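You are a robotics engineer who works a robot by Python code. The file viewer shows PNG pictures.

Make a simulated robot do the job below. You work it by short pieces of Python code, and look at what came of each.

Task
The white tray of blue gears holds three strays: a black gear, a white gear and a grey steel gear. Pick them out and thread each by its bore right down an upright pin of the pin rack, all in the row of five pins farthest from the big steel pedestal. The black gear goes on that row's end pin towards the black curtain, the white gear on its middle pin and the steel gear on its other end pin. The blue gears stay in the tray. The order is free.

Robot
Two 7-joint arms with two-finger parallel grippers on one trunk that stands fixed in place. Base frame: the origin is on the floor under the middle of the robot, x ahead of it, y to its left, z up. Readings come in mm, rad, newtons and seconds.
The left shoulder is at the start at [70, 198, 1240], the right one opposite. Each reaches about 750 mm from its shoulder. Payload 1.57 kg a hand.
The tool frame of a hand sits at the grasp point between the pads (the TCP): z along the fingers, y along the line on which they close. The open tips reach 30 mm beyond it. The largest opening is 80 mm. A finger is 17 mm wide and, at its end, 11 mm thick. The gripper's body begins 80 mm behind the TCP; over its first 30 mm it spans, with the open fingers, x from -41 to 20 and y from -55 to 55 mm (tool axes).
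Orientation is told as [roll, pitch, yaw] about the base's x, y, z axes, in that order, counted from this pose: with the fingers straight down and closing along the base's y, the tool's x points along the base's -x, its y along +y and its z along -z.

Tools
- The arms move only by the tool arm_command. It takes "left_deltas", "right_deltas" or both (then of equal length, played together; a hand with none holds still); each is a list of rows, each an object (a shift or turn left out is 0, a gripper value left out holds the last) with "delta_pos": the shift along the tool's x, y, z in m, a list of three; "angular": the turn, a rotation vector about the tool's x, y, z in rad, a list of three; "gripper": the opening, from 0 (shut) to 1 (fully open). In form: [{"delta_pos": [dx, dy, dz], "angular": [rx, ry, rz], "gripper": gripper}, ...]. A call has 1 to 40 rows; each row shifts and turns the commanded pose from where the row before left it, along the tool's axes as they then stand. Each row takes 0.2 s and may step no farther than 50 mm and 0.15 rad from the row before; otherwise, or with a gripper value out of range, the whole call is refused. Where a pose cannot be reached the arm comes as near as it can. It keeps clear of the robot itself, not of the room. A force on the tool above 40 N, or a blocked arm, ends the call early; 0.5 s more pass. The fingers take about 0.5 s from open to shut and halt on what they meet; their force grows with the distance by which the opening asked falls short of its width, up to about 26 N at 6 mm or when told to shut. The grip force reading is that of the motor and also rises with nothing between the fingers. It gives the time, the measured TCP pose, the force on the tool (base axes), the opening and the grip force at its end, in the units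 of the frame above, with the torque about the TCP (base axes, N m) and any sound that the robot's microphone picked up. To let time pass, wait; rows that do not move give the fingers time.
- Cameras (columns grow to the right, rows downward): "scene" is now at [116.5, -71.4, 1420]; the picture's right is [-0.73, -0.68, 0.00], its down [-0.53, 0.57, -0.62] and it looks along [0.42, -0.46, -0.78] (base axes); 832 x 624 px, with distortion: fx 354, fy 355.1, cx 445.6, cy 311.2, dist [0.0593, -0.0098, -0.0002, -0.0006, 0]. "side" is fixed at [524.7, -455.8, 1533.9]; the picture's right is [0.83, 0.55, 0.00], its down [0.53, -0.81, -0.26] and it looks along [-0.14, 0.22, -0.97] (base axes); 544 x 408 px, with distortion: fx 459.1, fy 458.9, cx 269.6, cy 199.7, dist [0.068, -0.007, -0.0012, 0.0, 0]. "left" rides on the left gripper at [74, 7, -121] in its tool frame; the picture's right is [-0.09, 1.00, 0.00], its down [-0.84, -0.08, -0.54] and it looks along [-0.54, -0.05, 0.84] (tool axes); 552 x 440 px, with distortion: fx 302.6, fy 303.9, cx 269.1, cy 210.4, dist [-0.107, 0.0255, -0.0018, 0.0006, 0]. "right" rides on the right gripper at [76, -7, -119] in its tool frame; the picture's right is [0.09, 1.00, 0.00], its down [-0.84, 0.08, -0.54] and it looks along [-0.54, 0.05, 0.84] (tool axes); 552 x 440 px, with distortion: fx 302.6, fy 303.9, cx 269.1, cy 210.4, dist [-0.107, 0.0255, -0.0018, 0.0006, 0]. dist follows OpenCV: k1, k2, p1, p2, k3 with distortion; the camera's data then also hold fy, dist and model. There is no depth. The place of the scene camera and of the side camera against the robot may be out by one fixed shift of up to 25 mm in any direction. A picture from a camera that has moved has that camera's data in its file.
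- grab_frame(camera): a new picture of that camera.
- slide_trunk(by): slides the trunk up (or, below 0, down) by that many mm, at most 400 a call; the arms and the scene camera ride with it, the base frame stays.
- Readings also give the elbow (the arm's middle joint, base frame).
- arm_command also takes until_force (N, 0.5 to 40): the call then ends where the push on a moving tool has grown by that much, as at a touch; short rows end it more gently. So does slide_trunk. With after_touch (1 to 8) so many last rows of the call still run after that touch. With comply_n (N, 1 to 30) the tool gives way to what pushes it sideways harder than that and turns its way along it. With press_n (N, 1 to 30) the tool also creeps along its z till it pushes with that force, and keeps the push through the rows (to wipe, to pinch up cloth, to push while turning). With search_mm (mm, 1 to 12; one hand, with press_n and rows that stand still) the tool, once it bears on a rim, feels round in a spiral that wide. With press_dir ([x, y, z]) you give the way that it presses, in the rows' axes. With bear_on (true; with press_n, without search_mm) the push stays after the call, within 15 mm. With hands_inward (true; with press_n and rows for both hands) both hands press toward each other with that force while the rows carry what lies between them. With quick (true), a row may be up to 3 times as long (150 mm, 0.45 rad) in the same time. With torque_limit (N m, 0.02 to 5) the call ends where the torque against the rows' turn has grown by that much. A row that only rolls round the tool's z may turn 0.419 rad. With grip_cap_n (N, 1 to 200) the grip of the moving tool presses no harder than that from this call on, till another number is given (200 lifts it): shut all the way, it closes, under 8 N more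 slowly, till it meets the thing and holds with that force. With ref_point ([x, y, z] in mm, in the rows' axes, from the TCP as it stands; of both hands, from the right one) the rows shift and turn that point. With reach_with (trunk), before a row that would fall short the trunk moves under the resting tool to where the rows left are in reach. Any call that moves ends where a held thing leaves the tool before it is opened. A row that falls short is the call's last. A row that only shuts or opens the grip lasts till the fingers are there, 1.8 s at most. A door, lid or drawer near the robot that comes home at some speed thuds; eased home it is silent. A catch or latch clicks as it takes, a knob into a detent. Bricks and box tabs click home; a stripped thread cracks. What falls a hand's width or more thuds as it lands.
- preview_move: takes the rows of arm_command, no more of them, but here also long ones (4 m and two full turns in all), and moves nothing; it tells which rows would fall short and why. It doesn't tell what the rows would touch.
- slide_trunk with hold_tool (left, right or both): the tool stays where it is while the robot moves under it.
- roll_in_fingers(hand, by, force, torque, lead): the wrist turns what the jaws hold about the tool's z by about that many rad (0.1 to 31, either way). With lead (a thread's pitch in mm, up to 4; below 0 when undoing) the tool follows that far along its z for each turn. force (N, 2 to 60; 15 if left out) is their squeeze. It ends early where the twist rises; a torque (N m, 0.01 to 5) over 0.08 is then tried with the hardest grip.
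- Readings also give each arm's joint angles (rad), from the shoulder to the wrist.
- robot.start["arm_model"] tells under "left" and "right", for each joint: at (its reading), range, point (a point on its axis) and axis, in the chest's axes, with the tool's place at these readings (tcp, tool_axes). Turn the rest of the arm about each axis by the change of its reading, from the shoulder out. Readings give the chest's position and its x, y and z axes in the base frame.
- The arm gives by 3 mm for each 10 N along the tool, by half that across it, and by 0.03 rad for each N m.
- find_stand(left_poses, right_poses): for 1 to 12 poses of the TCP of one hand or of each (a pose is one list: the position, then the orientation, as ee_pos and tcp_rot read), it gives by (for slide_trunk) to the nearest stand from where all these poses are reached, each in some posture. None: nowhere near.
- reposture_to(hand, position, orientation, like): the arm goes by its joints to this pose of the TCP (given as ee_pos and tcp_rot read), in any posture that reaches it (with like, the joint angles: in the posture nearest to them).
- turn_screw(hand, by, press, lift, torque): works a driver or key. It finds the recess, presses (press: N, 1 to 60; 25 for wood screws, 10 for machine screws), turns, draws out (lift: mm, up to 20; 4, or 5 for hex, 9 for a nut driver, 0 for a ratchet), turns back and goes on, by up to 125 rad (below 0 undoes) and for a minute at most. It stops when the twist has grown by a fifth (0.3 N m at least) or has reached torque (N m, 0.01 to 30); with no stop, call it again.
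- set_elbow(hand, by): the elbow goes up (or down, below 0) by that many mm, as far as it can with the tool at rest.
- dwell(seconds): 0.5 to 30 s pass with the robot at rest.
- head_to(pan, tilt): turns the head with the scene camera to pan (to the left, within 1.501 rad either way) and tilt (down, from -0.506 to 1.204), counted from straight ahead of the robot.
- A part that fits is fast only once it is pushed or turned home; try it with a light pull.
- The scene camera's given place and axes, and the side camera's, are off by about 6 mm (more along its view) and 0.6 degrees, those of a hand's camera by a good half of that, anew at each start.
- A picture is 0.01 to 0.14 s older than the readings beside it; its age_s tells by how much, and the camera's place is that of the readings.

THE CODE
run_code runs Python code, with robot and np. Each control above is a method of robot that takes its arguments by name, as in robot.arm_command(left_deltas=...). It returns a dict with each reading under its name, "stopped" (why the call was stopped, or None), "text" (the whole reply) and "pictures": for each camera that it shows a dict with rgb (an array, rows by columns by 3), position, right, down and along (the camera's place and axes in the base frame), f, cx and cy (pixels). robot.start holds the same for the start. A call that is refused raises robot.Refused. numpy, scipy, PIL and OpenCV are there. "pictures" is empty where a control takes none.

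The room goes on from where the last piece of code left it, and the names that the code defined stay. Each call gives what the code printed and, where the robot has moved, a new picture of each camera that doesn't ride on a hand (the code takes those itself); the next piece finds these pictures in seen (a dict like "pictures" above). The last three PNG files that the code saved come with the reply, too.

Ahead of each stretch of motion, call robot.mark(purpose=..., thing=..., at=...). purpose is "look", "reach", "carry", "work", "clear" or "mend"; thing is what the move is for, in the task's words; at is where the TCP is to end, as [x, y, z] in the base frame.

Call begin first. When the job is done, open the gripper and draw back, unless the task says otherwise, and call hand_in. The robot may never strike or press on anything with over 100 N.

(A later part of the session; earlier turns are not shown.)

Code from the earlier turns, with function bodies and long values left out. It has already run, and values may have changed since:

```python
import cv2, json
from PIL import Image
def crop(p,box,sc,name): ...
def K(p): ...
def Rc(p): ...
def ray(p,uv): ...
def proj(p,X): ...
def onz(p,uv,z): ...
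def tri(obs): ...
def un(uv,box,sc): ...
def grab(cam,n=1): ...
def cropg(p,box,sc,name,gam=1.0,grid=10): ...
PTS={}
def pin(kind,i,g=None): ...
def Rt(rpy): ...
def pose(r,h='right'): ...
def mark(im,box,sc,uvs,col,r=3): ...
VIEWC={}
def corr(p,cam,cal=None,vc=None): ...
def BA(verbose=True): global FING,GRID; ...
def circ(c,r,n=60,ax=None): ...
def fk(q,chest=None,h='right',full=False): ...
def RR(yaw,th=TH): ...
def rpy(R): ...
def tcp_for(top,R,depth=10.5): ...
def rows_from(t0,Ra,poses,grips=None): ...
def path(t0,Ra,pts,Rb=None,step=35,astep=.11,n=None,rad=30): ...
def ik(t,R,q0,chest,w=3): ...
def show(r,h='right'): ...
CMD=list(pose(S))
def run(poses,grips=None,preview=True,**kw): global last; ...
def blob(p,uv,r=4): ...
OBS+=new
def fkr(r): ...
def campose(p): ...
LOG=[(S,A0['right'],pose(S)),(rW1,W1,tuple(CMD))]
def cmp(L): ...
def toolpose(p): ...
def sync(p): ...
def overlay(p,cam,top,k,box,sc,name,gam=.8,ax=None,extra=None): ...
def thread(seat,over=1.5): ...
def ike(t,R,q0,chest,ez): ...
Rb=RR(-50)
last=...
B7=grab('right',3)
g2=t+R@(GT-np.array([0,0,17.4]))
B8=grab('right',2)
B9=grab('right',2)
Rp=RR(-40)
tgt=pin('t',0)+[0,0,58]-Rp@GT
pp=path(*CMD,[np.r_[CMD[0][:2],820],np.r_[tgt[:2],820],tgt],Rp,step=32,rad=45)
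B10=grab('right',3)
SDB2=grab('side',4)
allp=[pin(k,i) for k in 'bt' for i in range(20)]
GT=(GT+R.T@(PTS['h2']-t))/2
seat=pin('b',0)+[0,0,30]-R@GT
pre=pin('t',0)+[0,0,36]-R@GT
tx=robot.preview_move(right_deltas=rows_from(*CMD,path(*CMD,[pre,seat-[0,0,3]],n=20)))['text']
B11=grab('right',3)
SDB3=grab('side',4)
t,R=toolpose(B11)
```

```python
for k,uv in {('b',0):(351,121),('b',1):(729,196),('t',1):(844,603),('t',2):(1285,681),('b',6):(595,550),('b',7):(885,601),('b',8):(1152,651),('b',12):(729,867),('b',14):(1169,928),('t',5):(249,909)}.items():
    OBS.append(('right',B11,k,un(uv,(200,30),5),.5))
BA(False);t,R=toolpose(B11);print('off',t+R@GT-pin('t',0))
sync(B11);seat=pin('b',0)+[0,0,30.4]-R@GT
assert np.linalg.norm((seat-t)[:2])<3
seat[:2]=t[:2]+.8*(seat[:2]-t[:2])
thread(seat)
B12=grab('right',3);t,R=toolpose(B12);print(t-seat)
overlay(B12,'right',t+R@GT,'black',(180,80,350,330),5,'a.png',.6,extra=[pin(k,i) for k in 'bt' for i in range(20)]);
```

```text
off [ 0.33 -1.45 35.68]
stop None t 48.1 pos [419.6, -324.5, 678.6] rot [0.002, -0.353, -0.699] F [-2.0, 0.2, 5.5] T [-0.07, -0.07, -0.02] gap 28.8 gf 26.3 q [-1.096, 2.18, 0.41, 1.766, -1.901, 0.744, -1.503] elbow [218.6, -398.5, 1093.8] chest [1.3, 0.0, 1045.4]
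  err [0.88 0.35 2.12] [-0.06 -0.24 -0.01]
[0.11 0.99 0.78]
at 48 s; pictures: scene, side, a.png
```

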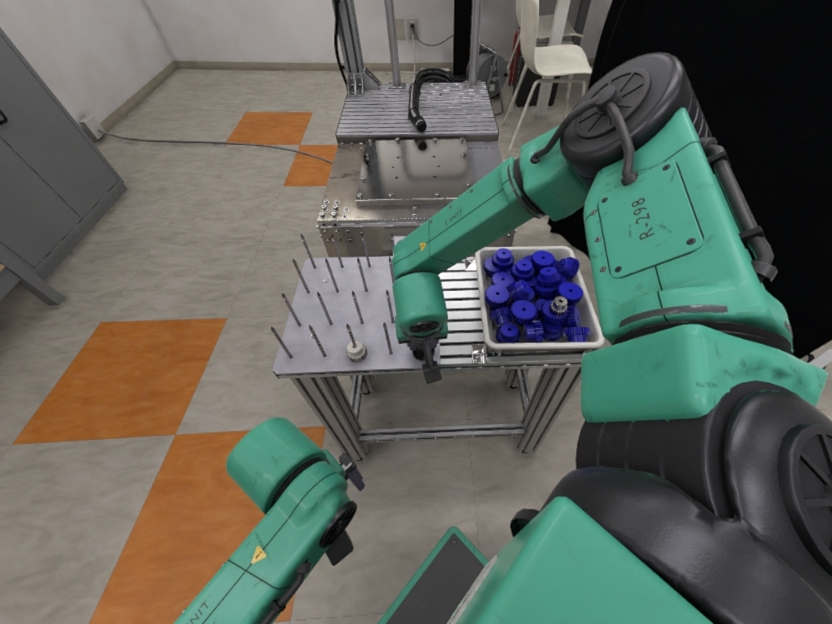

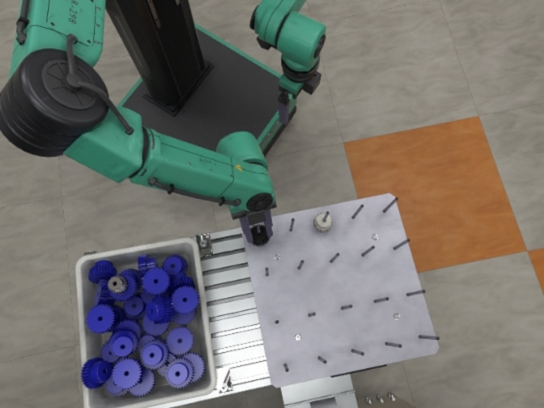

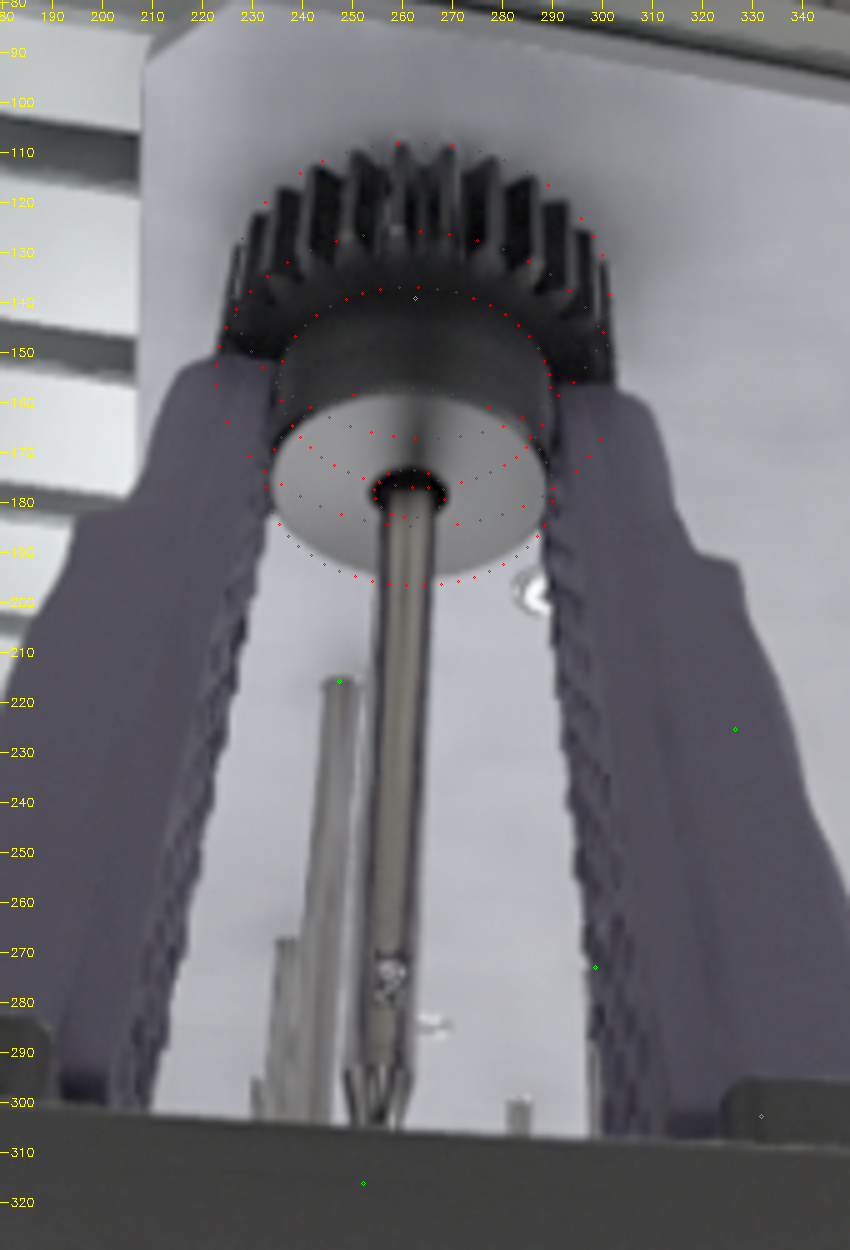

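```python
ch=np.array(last['chest position'])
Rs=RR(-58);gs_=tcp_for(PTS['steel'],Rs,11.3);R4=RR(-18);h4=pin('t',4)+[0,0,70]-R4@GT
def trace(qa,qb,Rg):
    tr=[fk(qa+(qb-qa)*s,ch) for s in np.linspace(0,1,9)]
    print(np.array([np.r_[t+R[:,2]*30,np.degrees(np.arccos(min(1,(R@Rg.T)[2,2])))] for t,R in tr]).T.round())
qa,e=ik(gs_+[0,0,85],Rs,np.array([.4,2.1,-1,1.8,-1.5,.7,-2.2]),ch);print('A',qa,e)
for ez in(1060,1020,980):
    qb,e=ike(h4,R4,np.array([1.4,.5,-1.4,1,-2,1.3,-2.2]),ch,ez);print(ez,qb,e);trace(qa,qb,Rs)
q0,e=ik(pin('t',0)+[0,0,72],Rp,np.array([-.55,1.93,.33,1.96,-1.72,1.13,-1.8]),ch)
for ez in(950,920,890):
    qb,e=ike(gs_+[0,0,55],Rs,np.array([-.62,.67,1.14,1.9,-2.35,1.68,-2.71]),ch,ez);print('B',ez,qb,e);trace(q0,qb,Rs)
# neighbours of the steel gear in finger axes
SDS=grab('side',4);qs=corr(SDS,'side');box=(75,245,165,335);im=cropg(SDS,box,11,None,.6)
for sy in(-1,1):
    P=proj(qs,[gs_+Rs@[x,sy*y,30] for x,y in((-8.5,22),(8.5,22),(8.5,33),(-8.5,33))])
    cv2.polylines(im,[((P-box[:2]+.5)*11).astype(np.int32)],True,(255,0,0),1)
Image.fromarray(im).save('a.png');print(blob(SDS,(114.3,283.2),3))
```

```text
A [ 0.57  2.29 -1.22  1.85 -1.32  0.72 -2.42] 0.042787722741033075
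1060 [ 1.65  0.48 -1.78  1.02 -1.69  1.24 -2.24] 4.35327289624359e-13
[[ 270.  305.  350.  400.  450.  499.  542.  580.  611.]
 [-554. -523. -480. -428. -369. -309. -251. -196. -146.]
 [ 792.  746.  710.  687.  679.  687.  709.  744.  792.]
 [   0.    8.   14.   18.   20.   19.   15.    9.    0.]]
1020 [ 1.43  0.49 -1.36  1.04 -2.01  1.4  -2.28] 4.504767326196259e-13
[[ 270.  309.  356.  407.  459.  509.  552.  587.  611.]
 [-554. -529. -494. -449. -397. -339. -276. -211. -146.]
 [ 792.  754.  723.  704.  697.  703.  722.  752.  792.]
 [   0.    5.    9.   11.   12.   12.   10.    6.    0.]]
980 [ 1.22  0.43 -0.96  1.08 -2.33  1.55 -2.37] 5.758901022388132e-13
[[ 270.  315.  366.  420.  474.  523.  565.  595.  611.]
 [-554. -529. -498. -458. -409. -353. -289. -219. -146.]
 [ 792.  759.  734.  719.  714.  720.  736.  761.  792.]
 [   0.    3.    5.    6.    6.    5.    4.    2.    0.]]
B 950 [-0.95  0.83  1.18  1.86 -2.13  1.49 -2.55] 5.276349320185375e-13
[[ 432.  436.  438.  433.  422.  402.  370.  326.  270.]
 [-335. -339. -351. -373. -403. -439. -478. -518. -554.]
 [ 777.  779.  781.  783.  783.  780.  775.  769.  762.]
 [   0.    3.    4.    6.    6.    6.    5.    3.    0.]]
B 920 [-0.77  0.76  1.15  1.87 -2.24  1.59 -2.63] 3.5273057673900984e-13
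[[ 432.  439.  441.  438.  427.  405.  372.  327.  270.]
 [-335. -343. -359. -384. -416. -452. -490. -525. -554.]
 [ 777.  784.  791.  796.  798.  796.  789.  777.  762.]
 [   0.    2.    4.    6.    7.    6.    5.    3.    0.]]
B 890 [-0.59  0.67  1.13  1.89 -2.37  1.69 -2.72] 5.590047726846721e-13
[[ 432.  441.  446.  444.  431.  408.  374.  327.  270.]
 [-335. -347. -368. -396. -431. -468. -503. -534. -554.]
 [ 777.  790.  802.  811.  816.  814.  804.  786.  762.]
 [   0.    3.    5.    7.    8.    8.    7.    4.    0.]]
[114.36 283.22]
at 48 s; pictures: a.png
```

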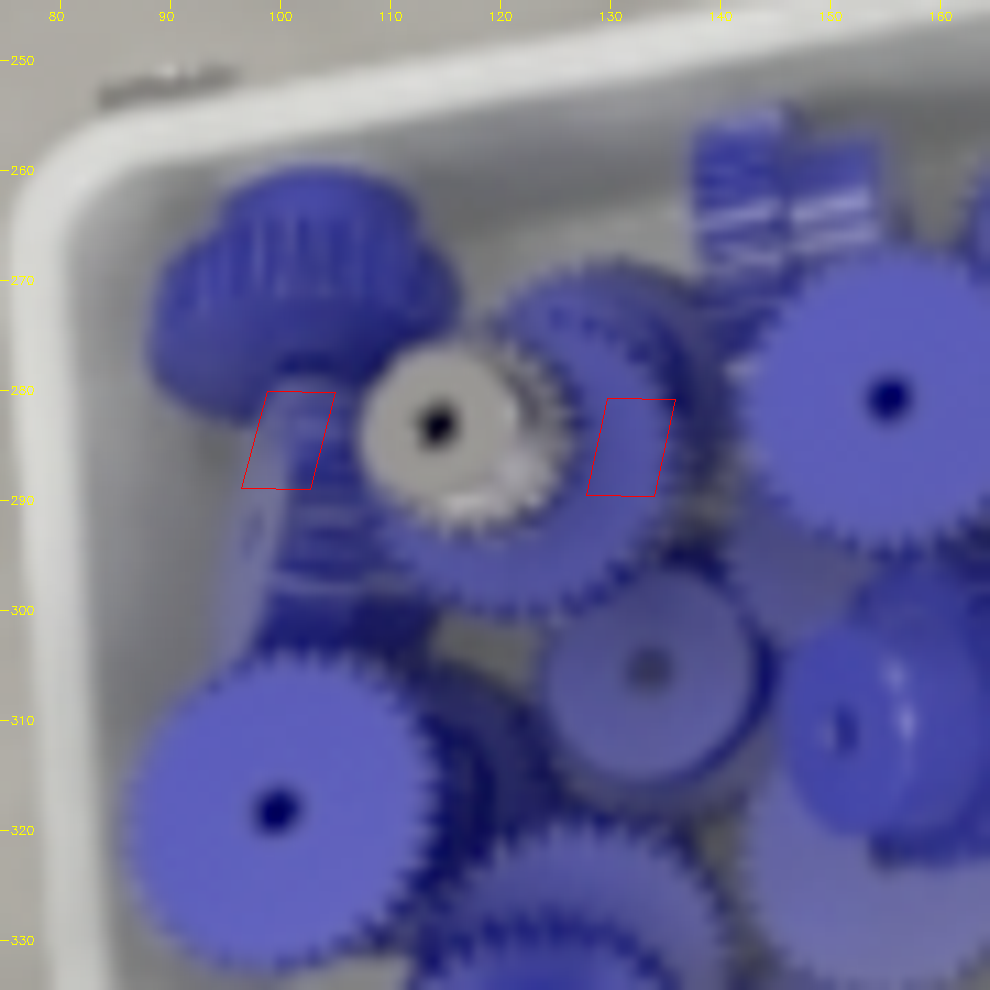

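```python
CMD[:]=toolpose(B12);up=np.r_[CMD[0][:2],803]
robot.mark(purpose='clear',thing='black gear',at=up.tolist())
pp=[tuple(CMD)]+path(*CMD,[up],step=35)
run(pp,[41/80]+[None]*(len(pp)-1))
assert last['stopped'] is None and last['right_ee_pos'][2]>795
ch=np.array(last['chest position']);q0=np.array(last['right_joint angles'])
Rs=RR(-66);gs_=tcp_for(PTS['steel'],Rs,11.3)
qb,e=ike(gs_+[0,0,55],Rs,np.array([-.62,.67,1.14,1.9,-2.35,1.68,-2.71]),ch,895);print(qb,e);trace(q0,qb,Rs)
print(ik(gs_,Rs,qb,ch))
robot.mark(purpose='reach',thing='steel gear',at=gs_.tolist())
last=robot.reposture_to(hand='right',position=(gs_+[0,0,50]).tolist(),orientation=rpy(Rs).tolist(),like=qb.tolist());show(last)
CMD[:]=gs_+[0,0,50],Rs
G1=grab('right',3);crop(G1,(0,0,552,440),2,'a.png')
overlay(G1,'right',PTS['steel'],'steel',(170,50,360,200),6,'b.png',.6);
```

```text
stop None t 50.6 pos [418.7, -323.4, 802.4] rot [0.002, -0.348, -0.698] F [0.6, -0.1, 0.5] T [-0.04, -0.02, 0.0] gap 40.4 gf 0.0 q [-0.503, 2.068, 0.202, 1.948, -1.648, 1.0, -1.773] elbow [153.3, -415.7, 1141.1] chest [2.9, -0.8, 1045.7]
  err [-0.13  0.46 -0.6 ] [0.24 0.33 0.03]
[-0.6   0.7   1.1   1.9  -2.4   1.71 -2.55] 2.22151815760636e-13
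[[ 427.  440.  449.  451.  443.  422.  387.  335.  270.]
 [-329. -332. -347. -373. -408. -449. -491. -528. -554.]
 [ 777.  788.  800.  810.  816.  815.  806.  787.  762.]
 [   0.    3.    6.    8.    9.   10.    8.    5.    0.]]
(array([-0.61,  0.63,  0.99,  1.84, -2.46,  1.56, -2.56]), np.float64(0.00972932316526812))
stop None t 53.4 pos [266.5, -544.8, 784.8] rot [-0.006, -0.347, -1.152] F [0.2, -0.5, 0.2] T [-0.02, -0.02, 0.03] gap 40.4 gf 0.1 q [-0.661, 0.728, 1.101, 1.899, -2.36, 1.676, -2.508] elbow [-24.2, -383.0, 903.7] chest [0.7, -1.7, 1045.1]
at 53 s; pictures: scene, side, a.png, b.png
```

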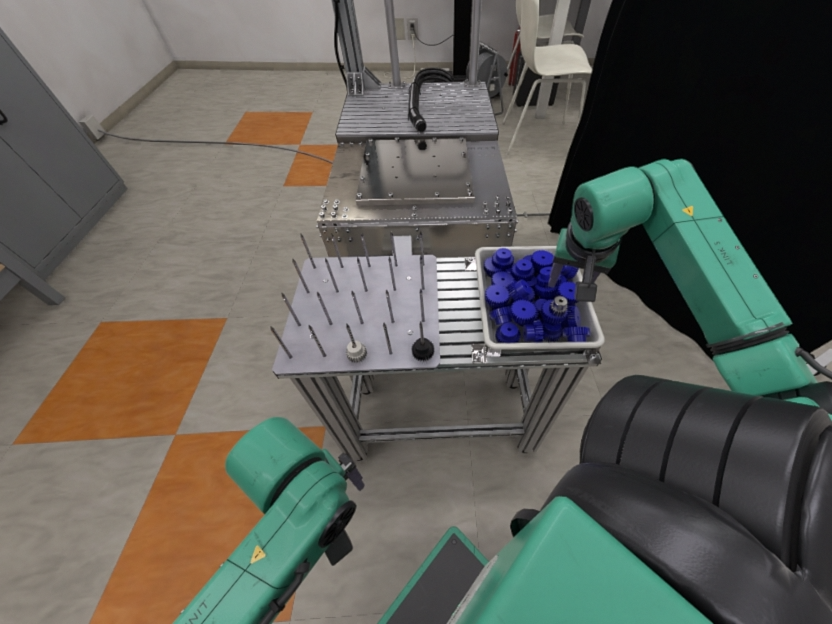

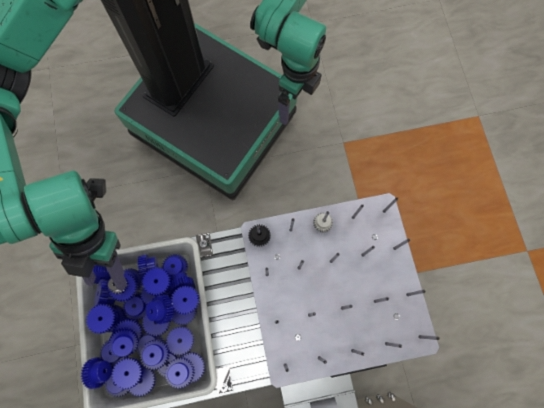

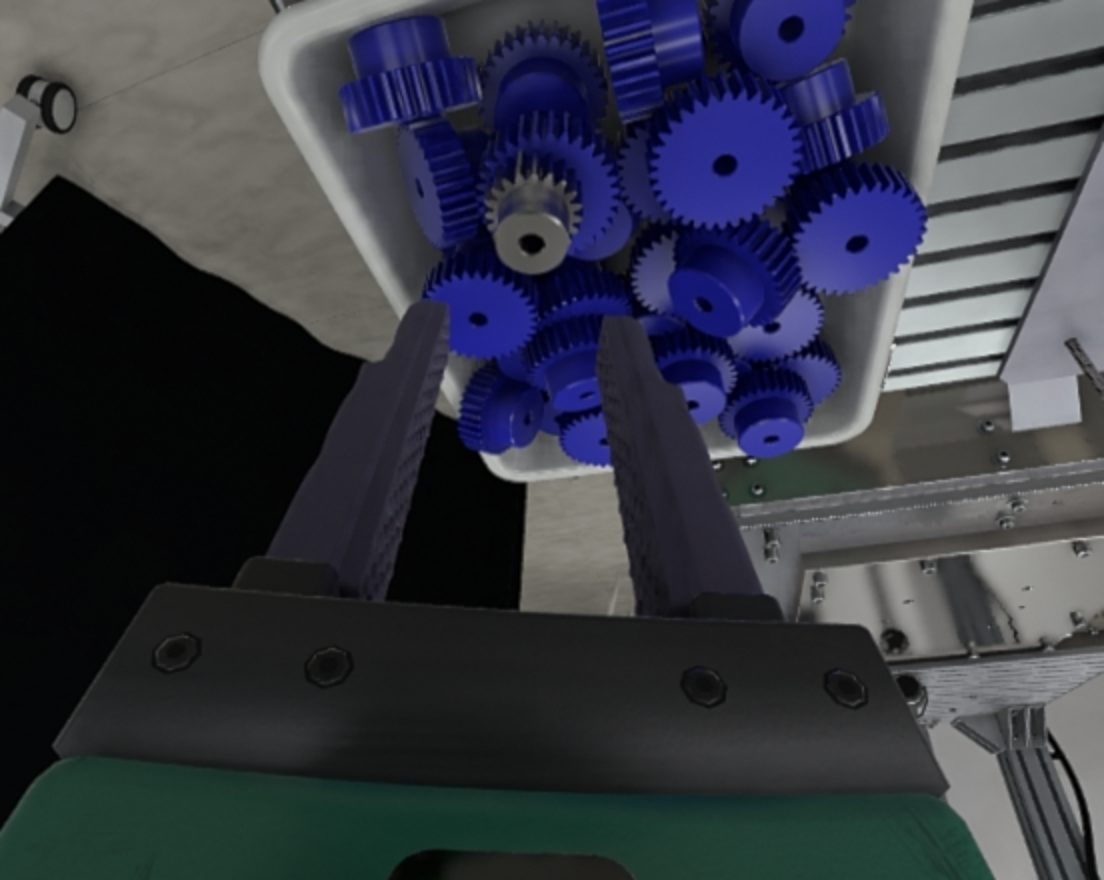

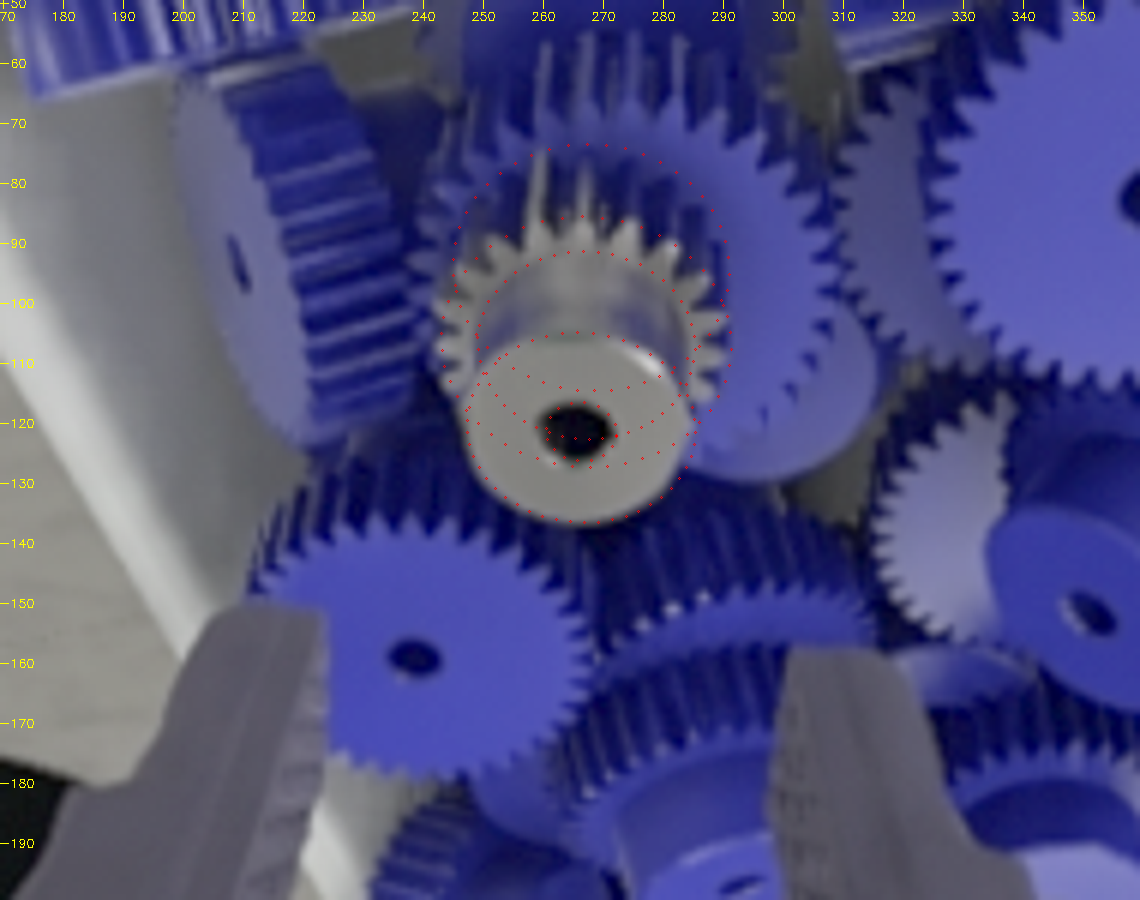

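```python
q=corr(G1,'right')
for k,r in [('steel',8),('b1',8),('b2',5),('b3',7)]:
    e=proj(q,PTS[k])[0];b=blob(G1,e,r);print(k,e,b);OBS.append(('right',G1,k,b,.4))
BA(False);sync(G1);gs_=PTS['steel']-Rs@[0,0,17.9];print(PTS['steel'],gs_-CMD[0])
R4=RR(-18);GT0=np.array([-.4,0,18.4]);h4=pin('t',4)+[0,0,50]-R4@GT0;s4=pin('b',4)+[0,0,27]-R4@GT0
p1=path(*CMD,[gs_+[0,0,20],gs_],Rs,step=16);p2=path(gs_,Rs,[np.r_[gs_[:2],820],np.r_[h4[:2],820],h4],R4,step=42,rad=45);p3=path(h4,R4,[s4],n=8)
print(len(p1),len(p2),robot.preview_move(right_deltas=rows_from(*CMD,p1+p2+p3))['text'])
robot.mark(purpose='reach',thing='steel gear',at=gs_.tolist())
run(p1)
G2=grab('right',3);q=corr(G2,'right')
for k,r in [('steel',11),('b1',9),('b2',5),('b3',8)]:
    e=proj(q,PTS[k])[0];b=blob(G2,e,r);print(k,e,b);OBS.append(('right',G2,k,b,.4))
BA(False)
t,R=toolpose(G2);GT=R.T@(PTS['steel']-t);print('gear in tool',GT,'lowest corner below top',PTS['steel'][2]-(t+R@[8,0,30])[2])
overlay(G2,'right',PTS['steel'],'steel',(160,90,370,240),6,'a.png',.6);
```

```text
steel [266.37 121.53] [265.47 121.44]
b1 [396.38  13.99] [395.15  14.14]
b2 [385.67 219.46] [385.21 219.16]
b3 [428.95 121.84] [428.09 121.48]
[ 268.59 -551.8   718.16] [  1.13  -1.58 -50.58]
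5 23 every row is in reach
stop None t 54.9 pos [265.7, -545.5, 733.3] rot [-0.006, -0.347, -1.15] F [0.1, 0.0, 0.9] T [-0.01, -0.03, -0.02] gap 40.4 gf 0.0 q [-0.672, 0.681, 0.99, 1.838, -2.409, 1.524, -2.501] elbow [-29.2, -372.3, 896.7] chest [0.5, -1.8, 1045.1]
  err [-0.4   0.7  -1.68] [-0.02  0.34 -0.01]
steel [261.11 180.91] [262.08 178.94]
b1 [417.73  48.74] [418.87  46.11]
b2 [394.55 262.28] [395.68 261.07]
b3 [450.78 170.78] [452.19 168.57]
gear in tool [-1.07  0.46 18.98] lowest corner below top 13.461932080909037
at 55 s; pictures: scene, side, a.png
```

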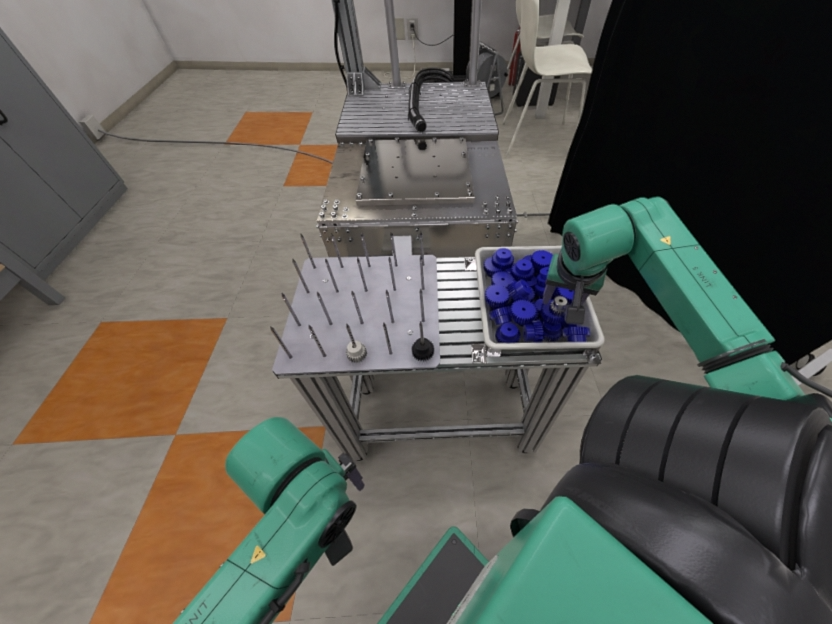

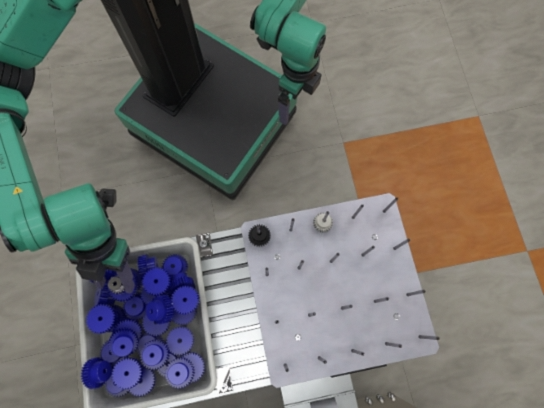

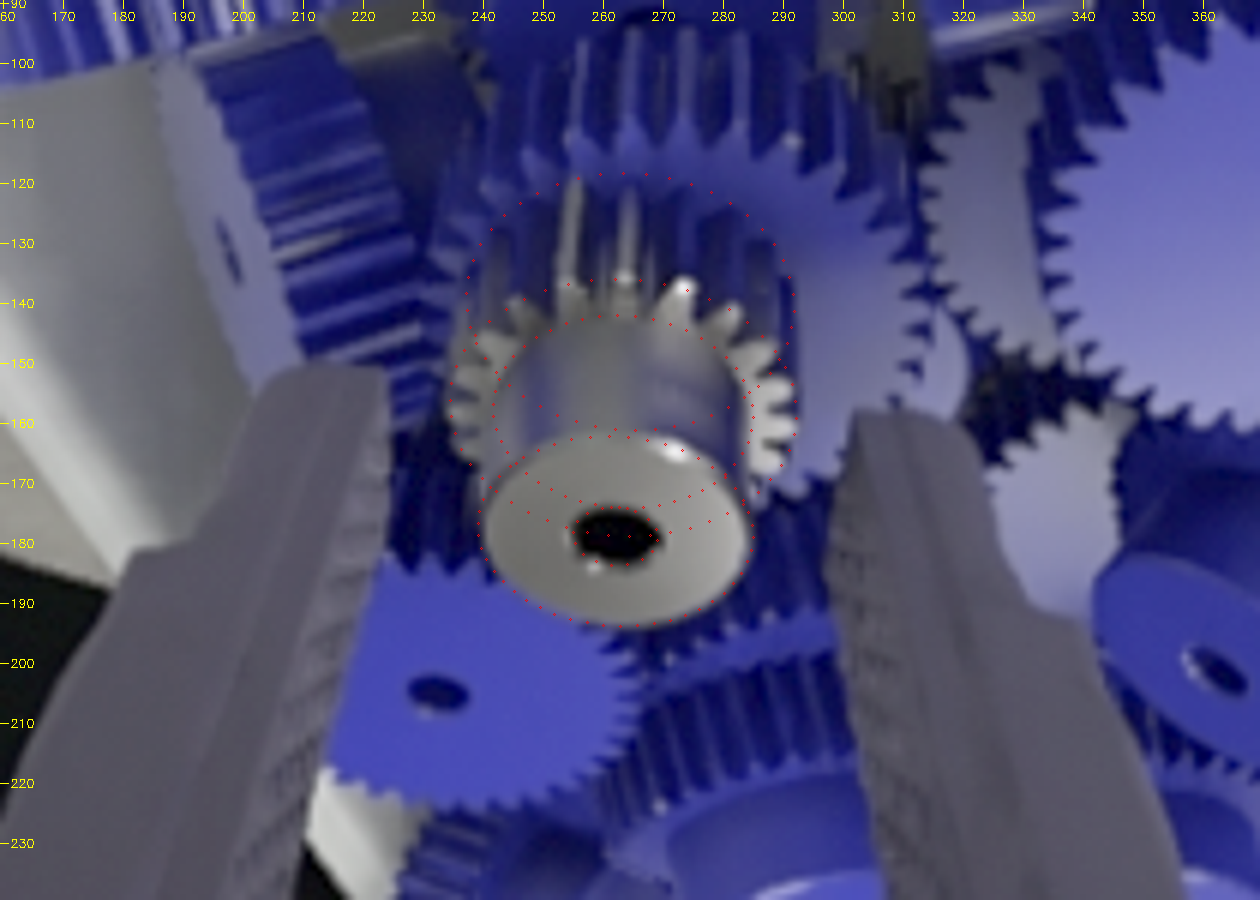

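```python
sync(G2);t,R=toolpose(G2);g2=t+R@(GT-np.array([-.3,0,18.0]))
run([(g2,Rs),(g2,Rs)],[None,0],preview=False)
G3=grab('right',2);b0=blob(G3,(261,179),11);print(b0)
assert 20<last['right_finger_gap']<25
GT=np.array([-.5,0.05,18.5])
robot.mark(purpose='carry',thing='steel gear',at=(pin('b',4)+[0,0,30]-R4@GT).tolist())
run([(g2+[0,0,z],Rs) for z in (1.5,4,8,13)],preview=False)
G4=grab('right',2);b1=blob(G4,(261,179),11);print(b1)
Image.fromarray(np.hstack([cropg(p,(190,90,340,240),5,None,.55) for p in(G3,G4)])).save('d.png')
assert last['stopped'] is None and np.linalg.norm(b1-b0)<1.5
h4=pin('t',4)+[0,0,52]-R4@GT
run(path(*CMD,[np.r_[CMD[0][:2],824],np.r_[h4[:2],824],h4],R4,step=36,rad=45))
G5=grab('right',3);SDG=grab('side',4);print(blob(G5,(261,179),11))
t,R=toolpose(G5);allp=[pin(k,i) for k in 'bt' for i in range(20)];print('off',t+R@GT-pin('t',4))
overlay(G5,'right',t+R@GT,'steel',(0,0,340,280),4,'a.png',extra=allp)
overlay(G5,'right',t+R@GT,'steel',(200,20,340,210),6,'b.png',.6,extra=allp)
overlay(SDG,'side',t+R@GT,'steel',(365,155,445,225),12,'c.png',.6,extra=allp);
```

```text
stop None t 55.5 pos [266.9, -547.8, 733.8] rot [-0.005, -0.347, -1.151] F [-0.2, 0.5, 0.8] T [0.0, 0.02, 0.0] gap 31.4 gf 25.4 q [-0.668, 0.686, 0.986, 1.831, -2.409, 1.522, -2.503] elbow [-29.1, -373.7, 895.6] chest [0.5, -1.7, 1045.1]
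  err [ 0.65 -1.76 -0.64] [-0.    0.29 -0.05]
[261.13 179.27]
Traceback (most recent call last):
  File "code36", line 5, in <module>
    assert 20<last['right_finger_gap']<25
           ^^^^^^^^^^^^^^^^^^^^^^^^^^^^^^
AssertionError
at 56 s; pictures: scene, side
```

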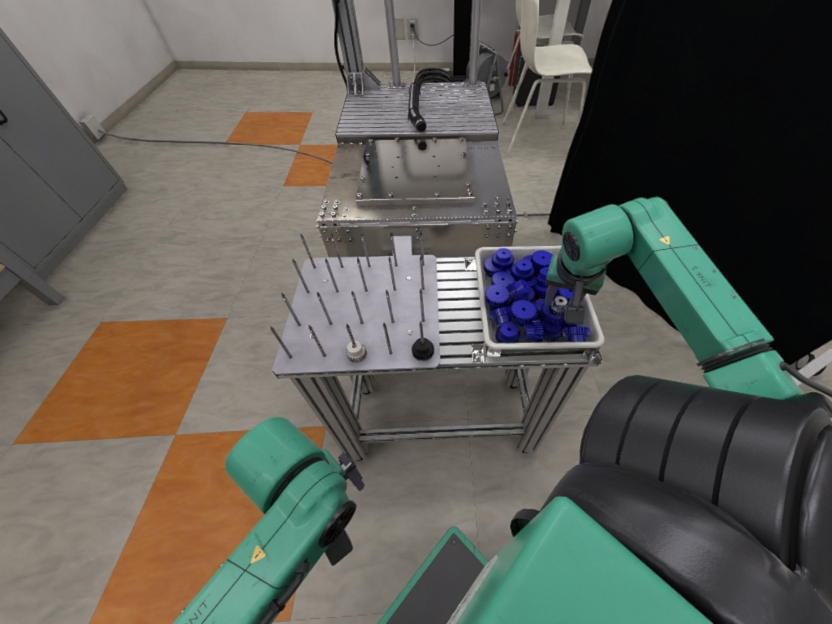

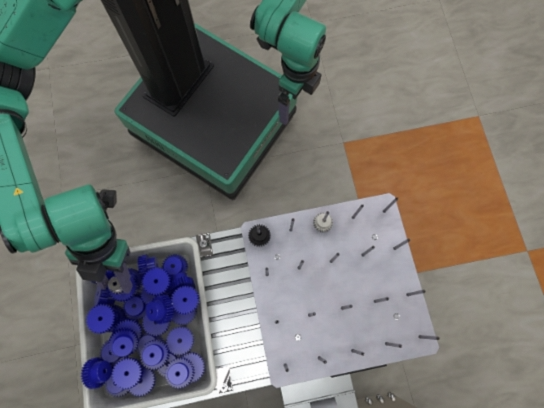

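```python
q=corr(G3,'right')
for k,r in [('steel',11),('b1',9),('b2',5),('b3',8)]:
    e=proj(q,PTS[k])[0];b=blob(G3,e,r);print(k,e,b);OBS.append(('right',G3,k,b,.4))
BA(False)
t,R=toolpose(G3);GT=R.T@(PTS['steel']-t);print('gear in tool',GT,'lowest corner below top',PTS['steel'][2]-(t+R@[8,0,30])[2],t-toolpose(G2)[0])
overlay(G3,'right',PTS['steel'],'steel',(200,100,330,220),9,'a.png',.6);
```

```text
steel [261.46 179.17] [261.13 179.27]
b1 [419.91  45.54] [419.49  45.35]
b2 [395.89 262.49] [396.09 261.89]
b3 [453.22 169.35] [453.08 168.79]
gear in tool [-0.25  0.01 17.11] lowest corner below top 14.919377286875488 [ 0.94 -1.11 -1.33]
at 56 s; pictures: a.png
```

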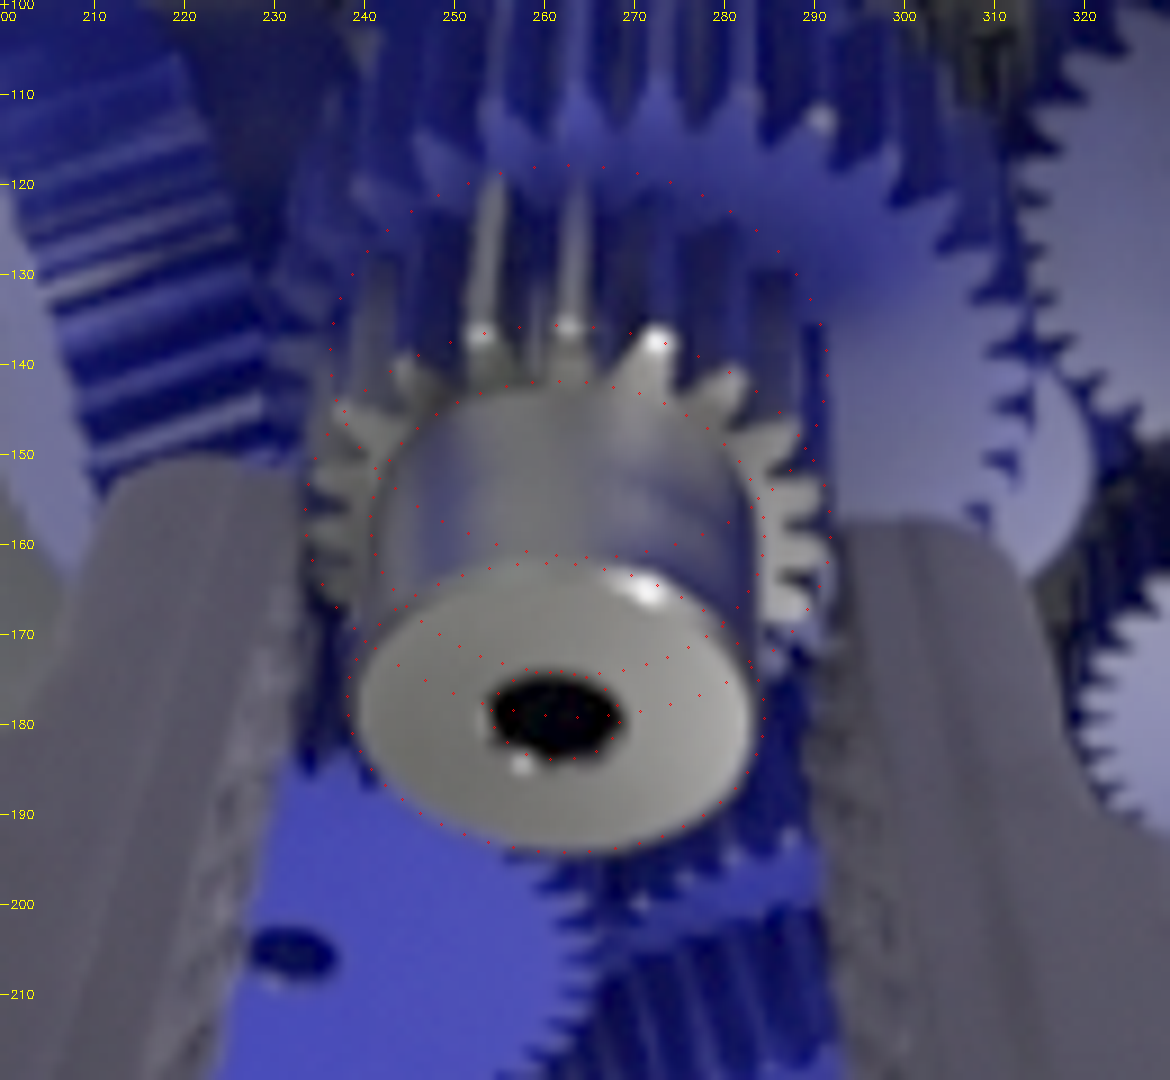

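```python
sync(G3);g3=CMD[0]+[0,0,2.0]
robot.mark(purpose='mend',thing='steel gear',at=g3.tolist())
run([tuple(CMD),(g3,Rs),(g3,Rs),(g3,Rs)],[37/80,None,None,0],preview=False)
G3b=grab('right',3);q=corr(G3b,'right')
for k,r in [('steel',11),('b1',9),('b2',5),('b3',8)]:
    e=proj(q,PTS[k])[0];b=blob(G3b,e,r);print(k,e,b)
    if k!='steel': OBS.append(('right',G3b,k,b,.4))
BA(False)
t,R=toolpose(G3b);GT=R.T@(PTS['steel']-t);print('gear in tool',GT,'lowest corner below top',PTS['steel'][2]-(t+R@[8,0,30])[2],t-toolpose(G3)[0])
overlay(G3b,'right',PTS['steel'],'steel',(200,100,330,220),9,'a.png',.6);
```

```text
stop None t 56.9 pos [267.5, -547.2, 735.9] rot [-0.005, -0.345, -1.151] F [-0.6, -0.8, -0.2] T [0.04, -0.03, 0.0] gap 22.7 gf 26.3 q [-0.668, 0.689, 0.99, 1.831, -2.405, 1.527, -2.503] elbow [-26.5, -374.1, 898.3] chest [0.5, -1.7, 1045.1]
  err [ 1.16 -0.81  0.12] [ 0.1   0.34 -0.04]
steel [262.42 175.56] [261.62 176.32]
b1 [418.78  43.46] [418.14  43.51]
b2 [395.78 259.78] [395.32 260.15]
b3 [452.21 166.17] [451.75 166.46]
gear in tool [ 0.5  0.2 19.5] lowest corner below top 12.411760207003681 [-0.24  0.08  2.59]
at 57 s; pictures: scene, side, a.png
```

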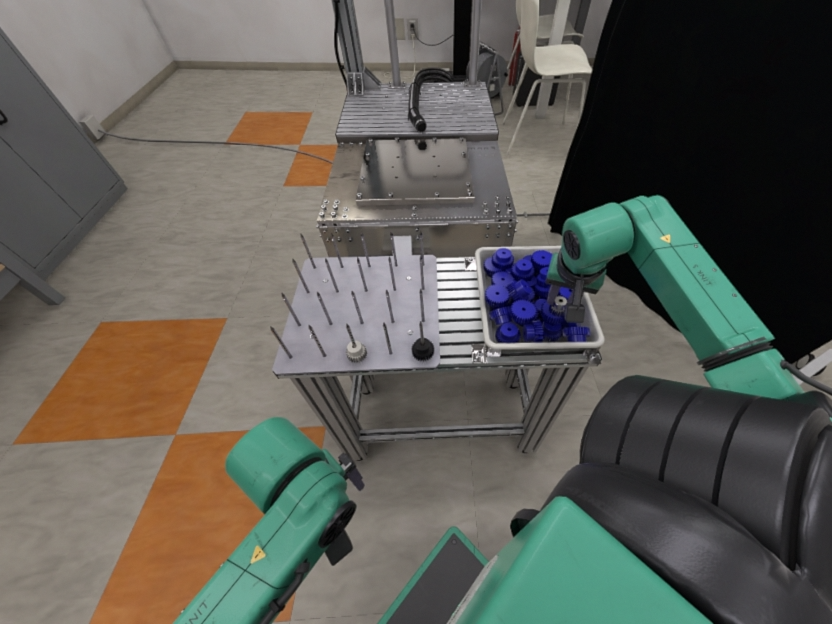

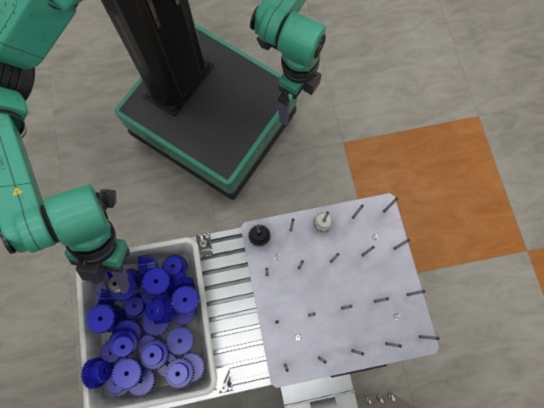

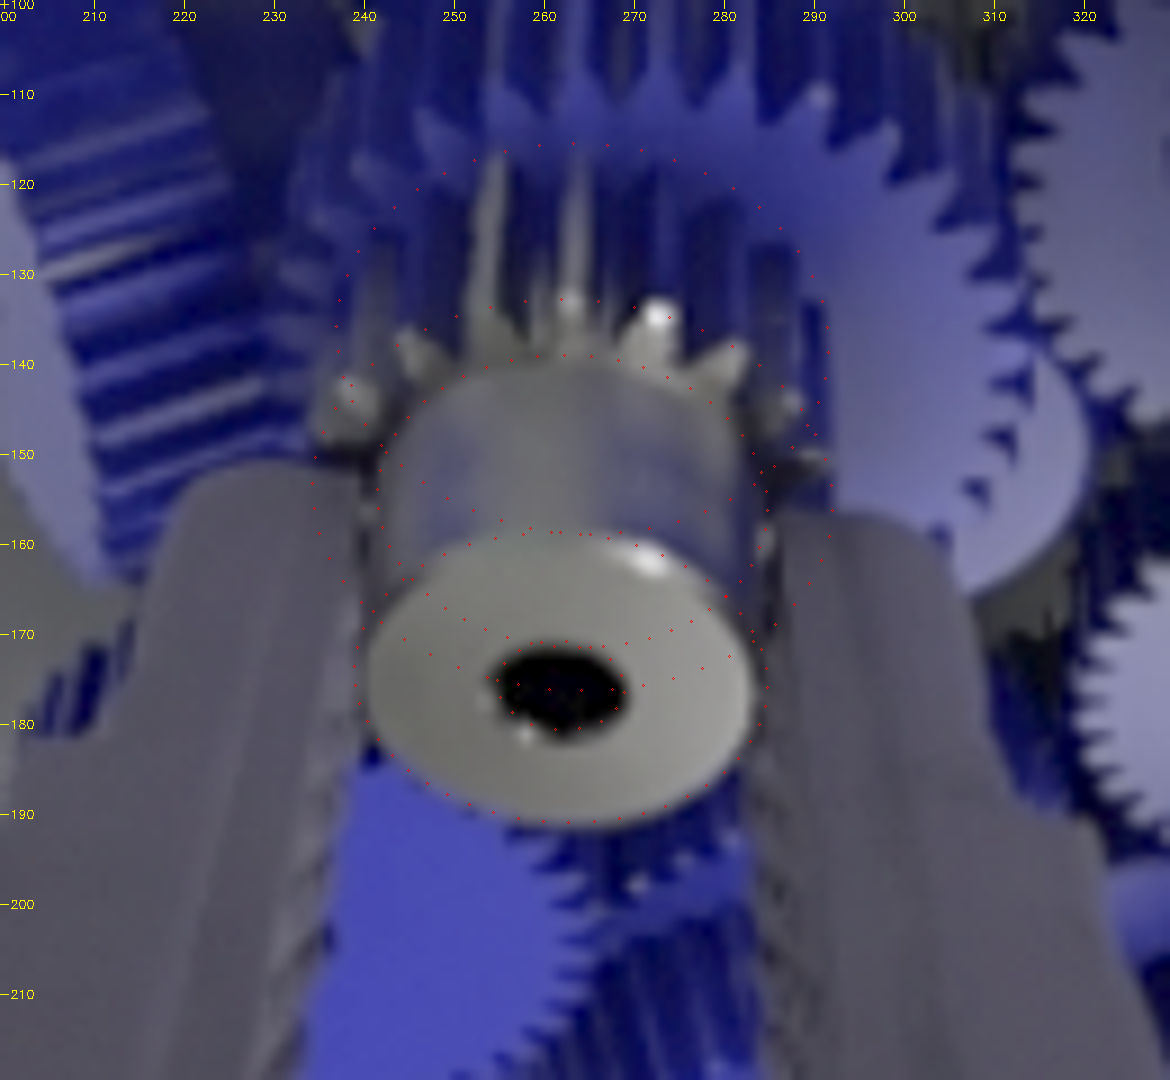

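```python
sync(G3b);g3=CMD[0].copy();b0=blob(G3b,(261,177),11)
GT=np.array([0.1,0.05,19.6])
robot.mark(purpose='carry',thing='steel gear',at=(pin('b',4)+[0,0,30]-R4@GT).tolist())
run([(g3+[0,0,z],Rs) for z in (1,3,6,10,14)],preview=False)
G4=grab('right',2);b1=blob(G4,(261,177),11);print(b0,b1)
Image.fromarray(np.hstack([cropg(p,(190,90,340,240),5,None,.55) for p in(G3b,G4)])).save('d.png')
```

```text
stop None t 58.4 pos [266.4, -547.6, 749.6] rot [-0.007, -0.343, -1.15] F [0.2, -0.2, -2.2] T [-0.01, -0.03, -0.02] gap 22.7 gf 26.0 q [-0.654, 0.695, 1.021, 1.847, -2.4, 1.576, -2.517] elbow [-26.0, -376.0, 897.8] chest [0.6, -1.9, 1045.4]
  err [ 0.34 -1.26 -0.79] [ 0.16  0.49 -0.03]
[261.62 176.32] [261.66 176.33]
at 58 s; pictures: scene, side, d.png
```

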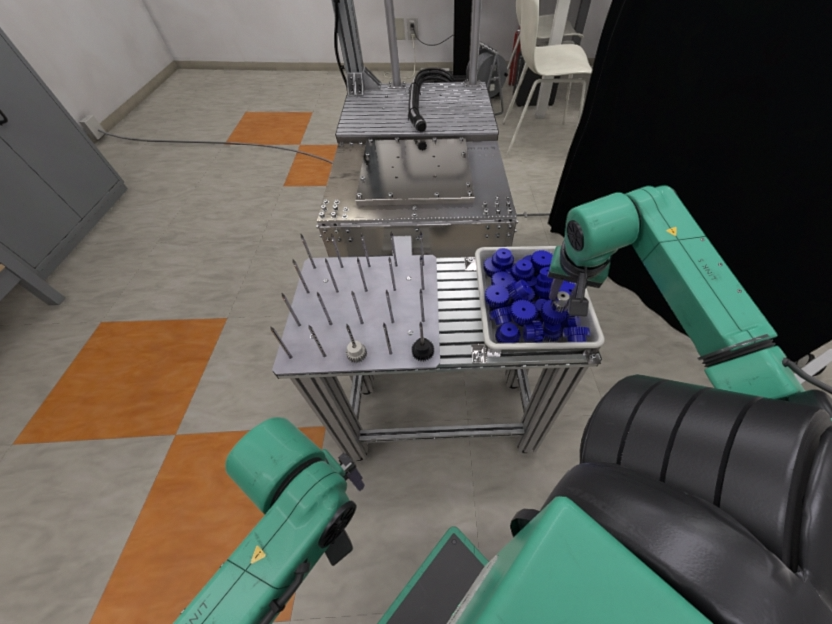

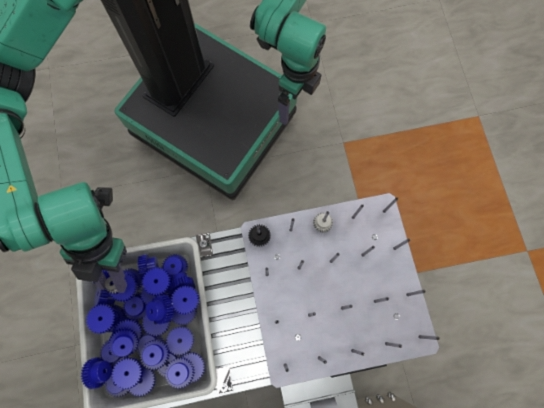

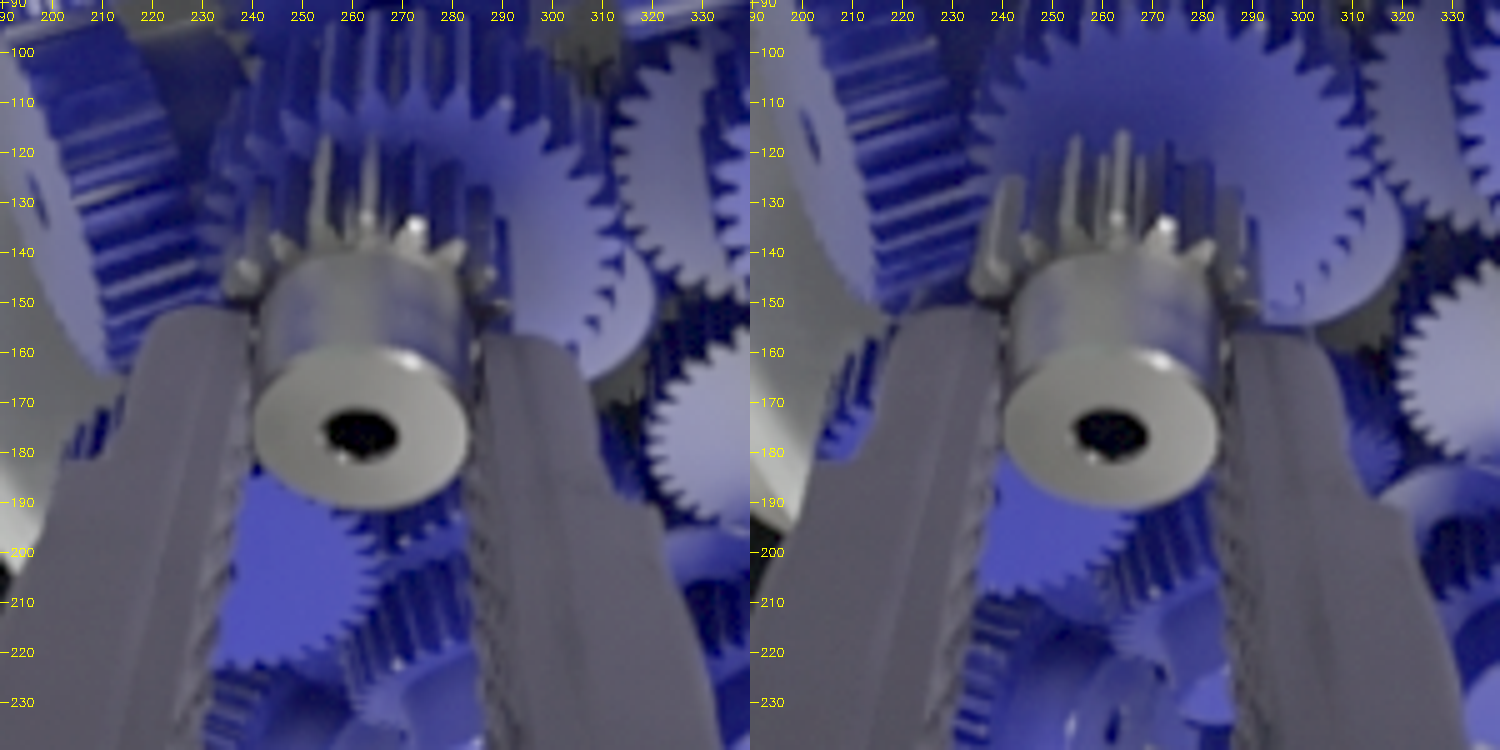

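```python
h4=pin('t',4)+[0,0,50]-R4@GT
run(path(*CMD,[np.r_[CMD[0][:2],822],np.r_[h4[:2],822],h4],R4,step=33,rad=45))
G5=grab('right',3);SDG=grab('side',4);print(blob(G5,(261,177),11))
t,R=toolpose(G5);allp=[pin(k,i) for k in 'bt' for i in range(20)];print('off',t+R@GT-pin('t',4))
overlay(G5,'right',t+R@GT,'steel',(0,0,340,280),4,'a.png',extra=allp)
overlay(G5,'right',t+R@GT,'steel',(200,20,340,210),6,'b.png',.6,extra=allp)
overlay(SDG,'side',t+R@GT,'steel',(365,155,445,225),12,'c.png',.6,extra=allp);
```

```text
stop None t 64.8 pos [604.7, -142.5, 801.8] rot [-0.003, -0.35, -0.315] F [0.1, -0.4, -1.2] T [0.07, -0.01, 0.0] gap 22.7 gf 25.5 q [1.126, 0.391, -0.831, 1.087, -2.457, 1.566, -2.398] elbow [293.1, -273.3, 960.1] chest [3.0, -1.4, 1044.5]
  err [2.86 0.16 0.27] [-0.17 -0.   -0.11]
[261.55 176.04]
off [ 2.06 -0.82 49.39]
at 65 s; pictures: scene, side, a.png, b.png, c.png
```

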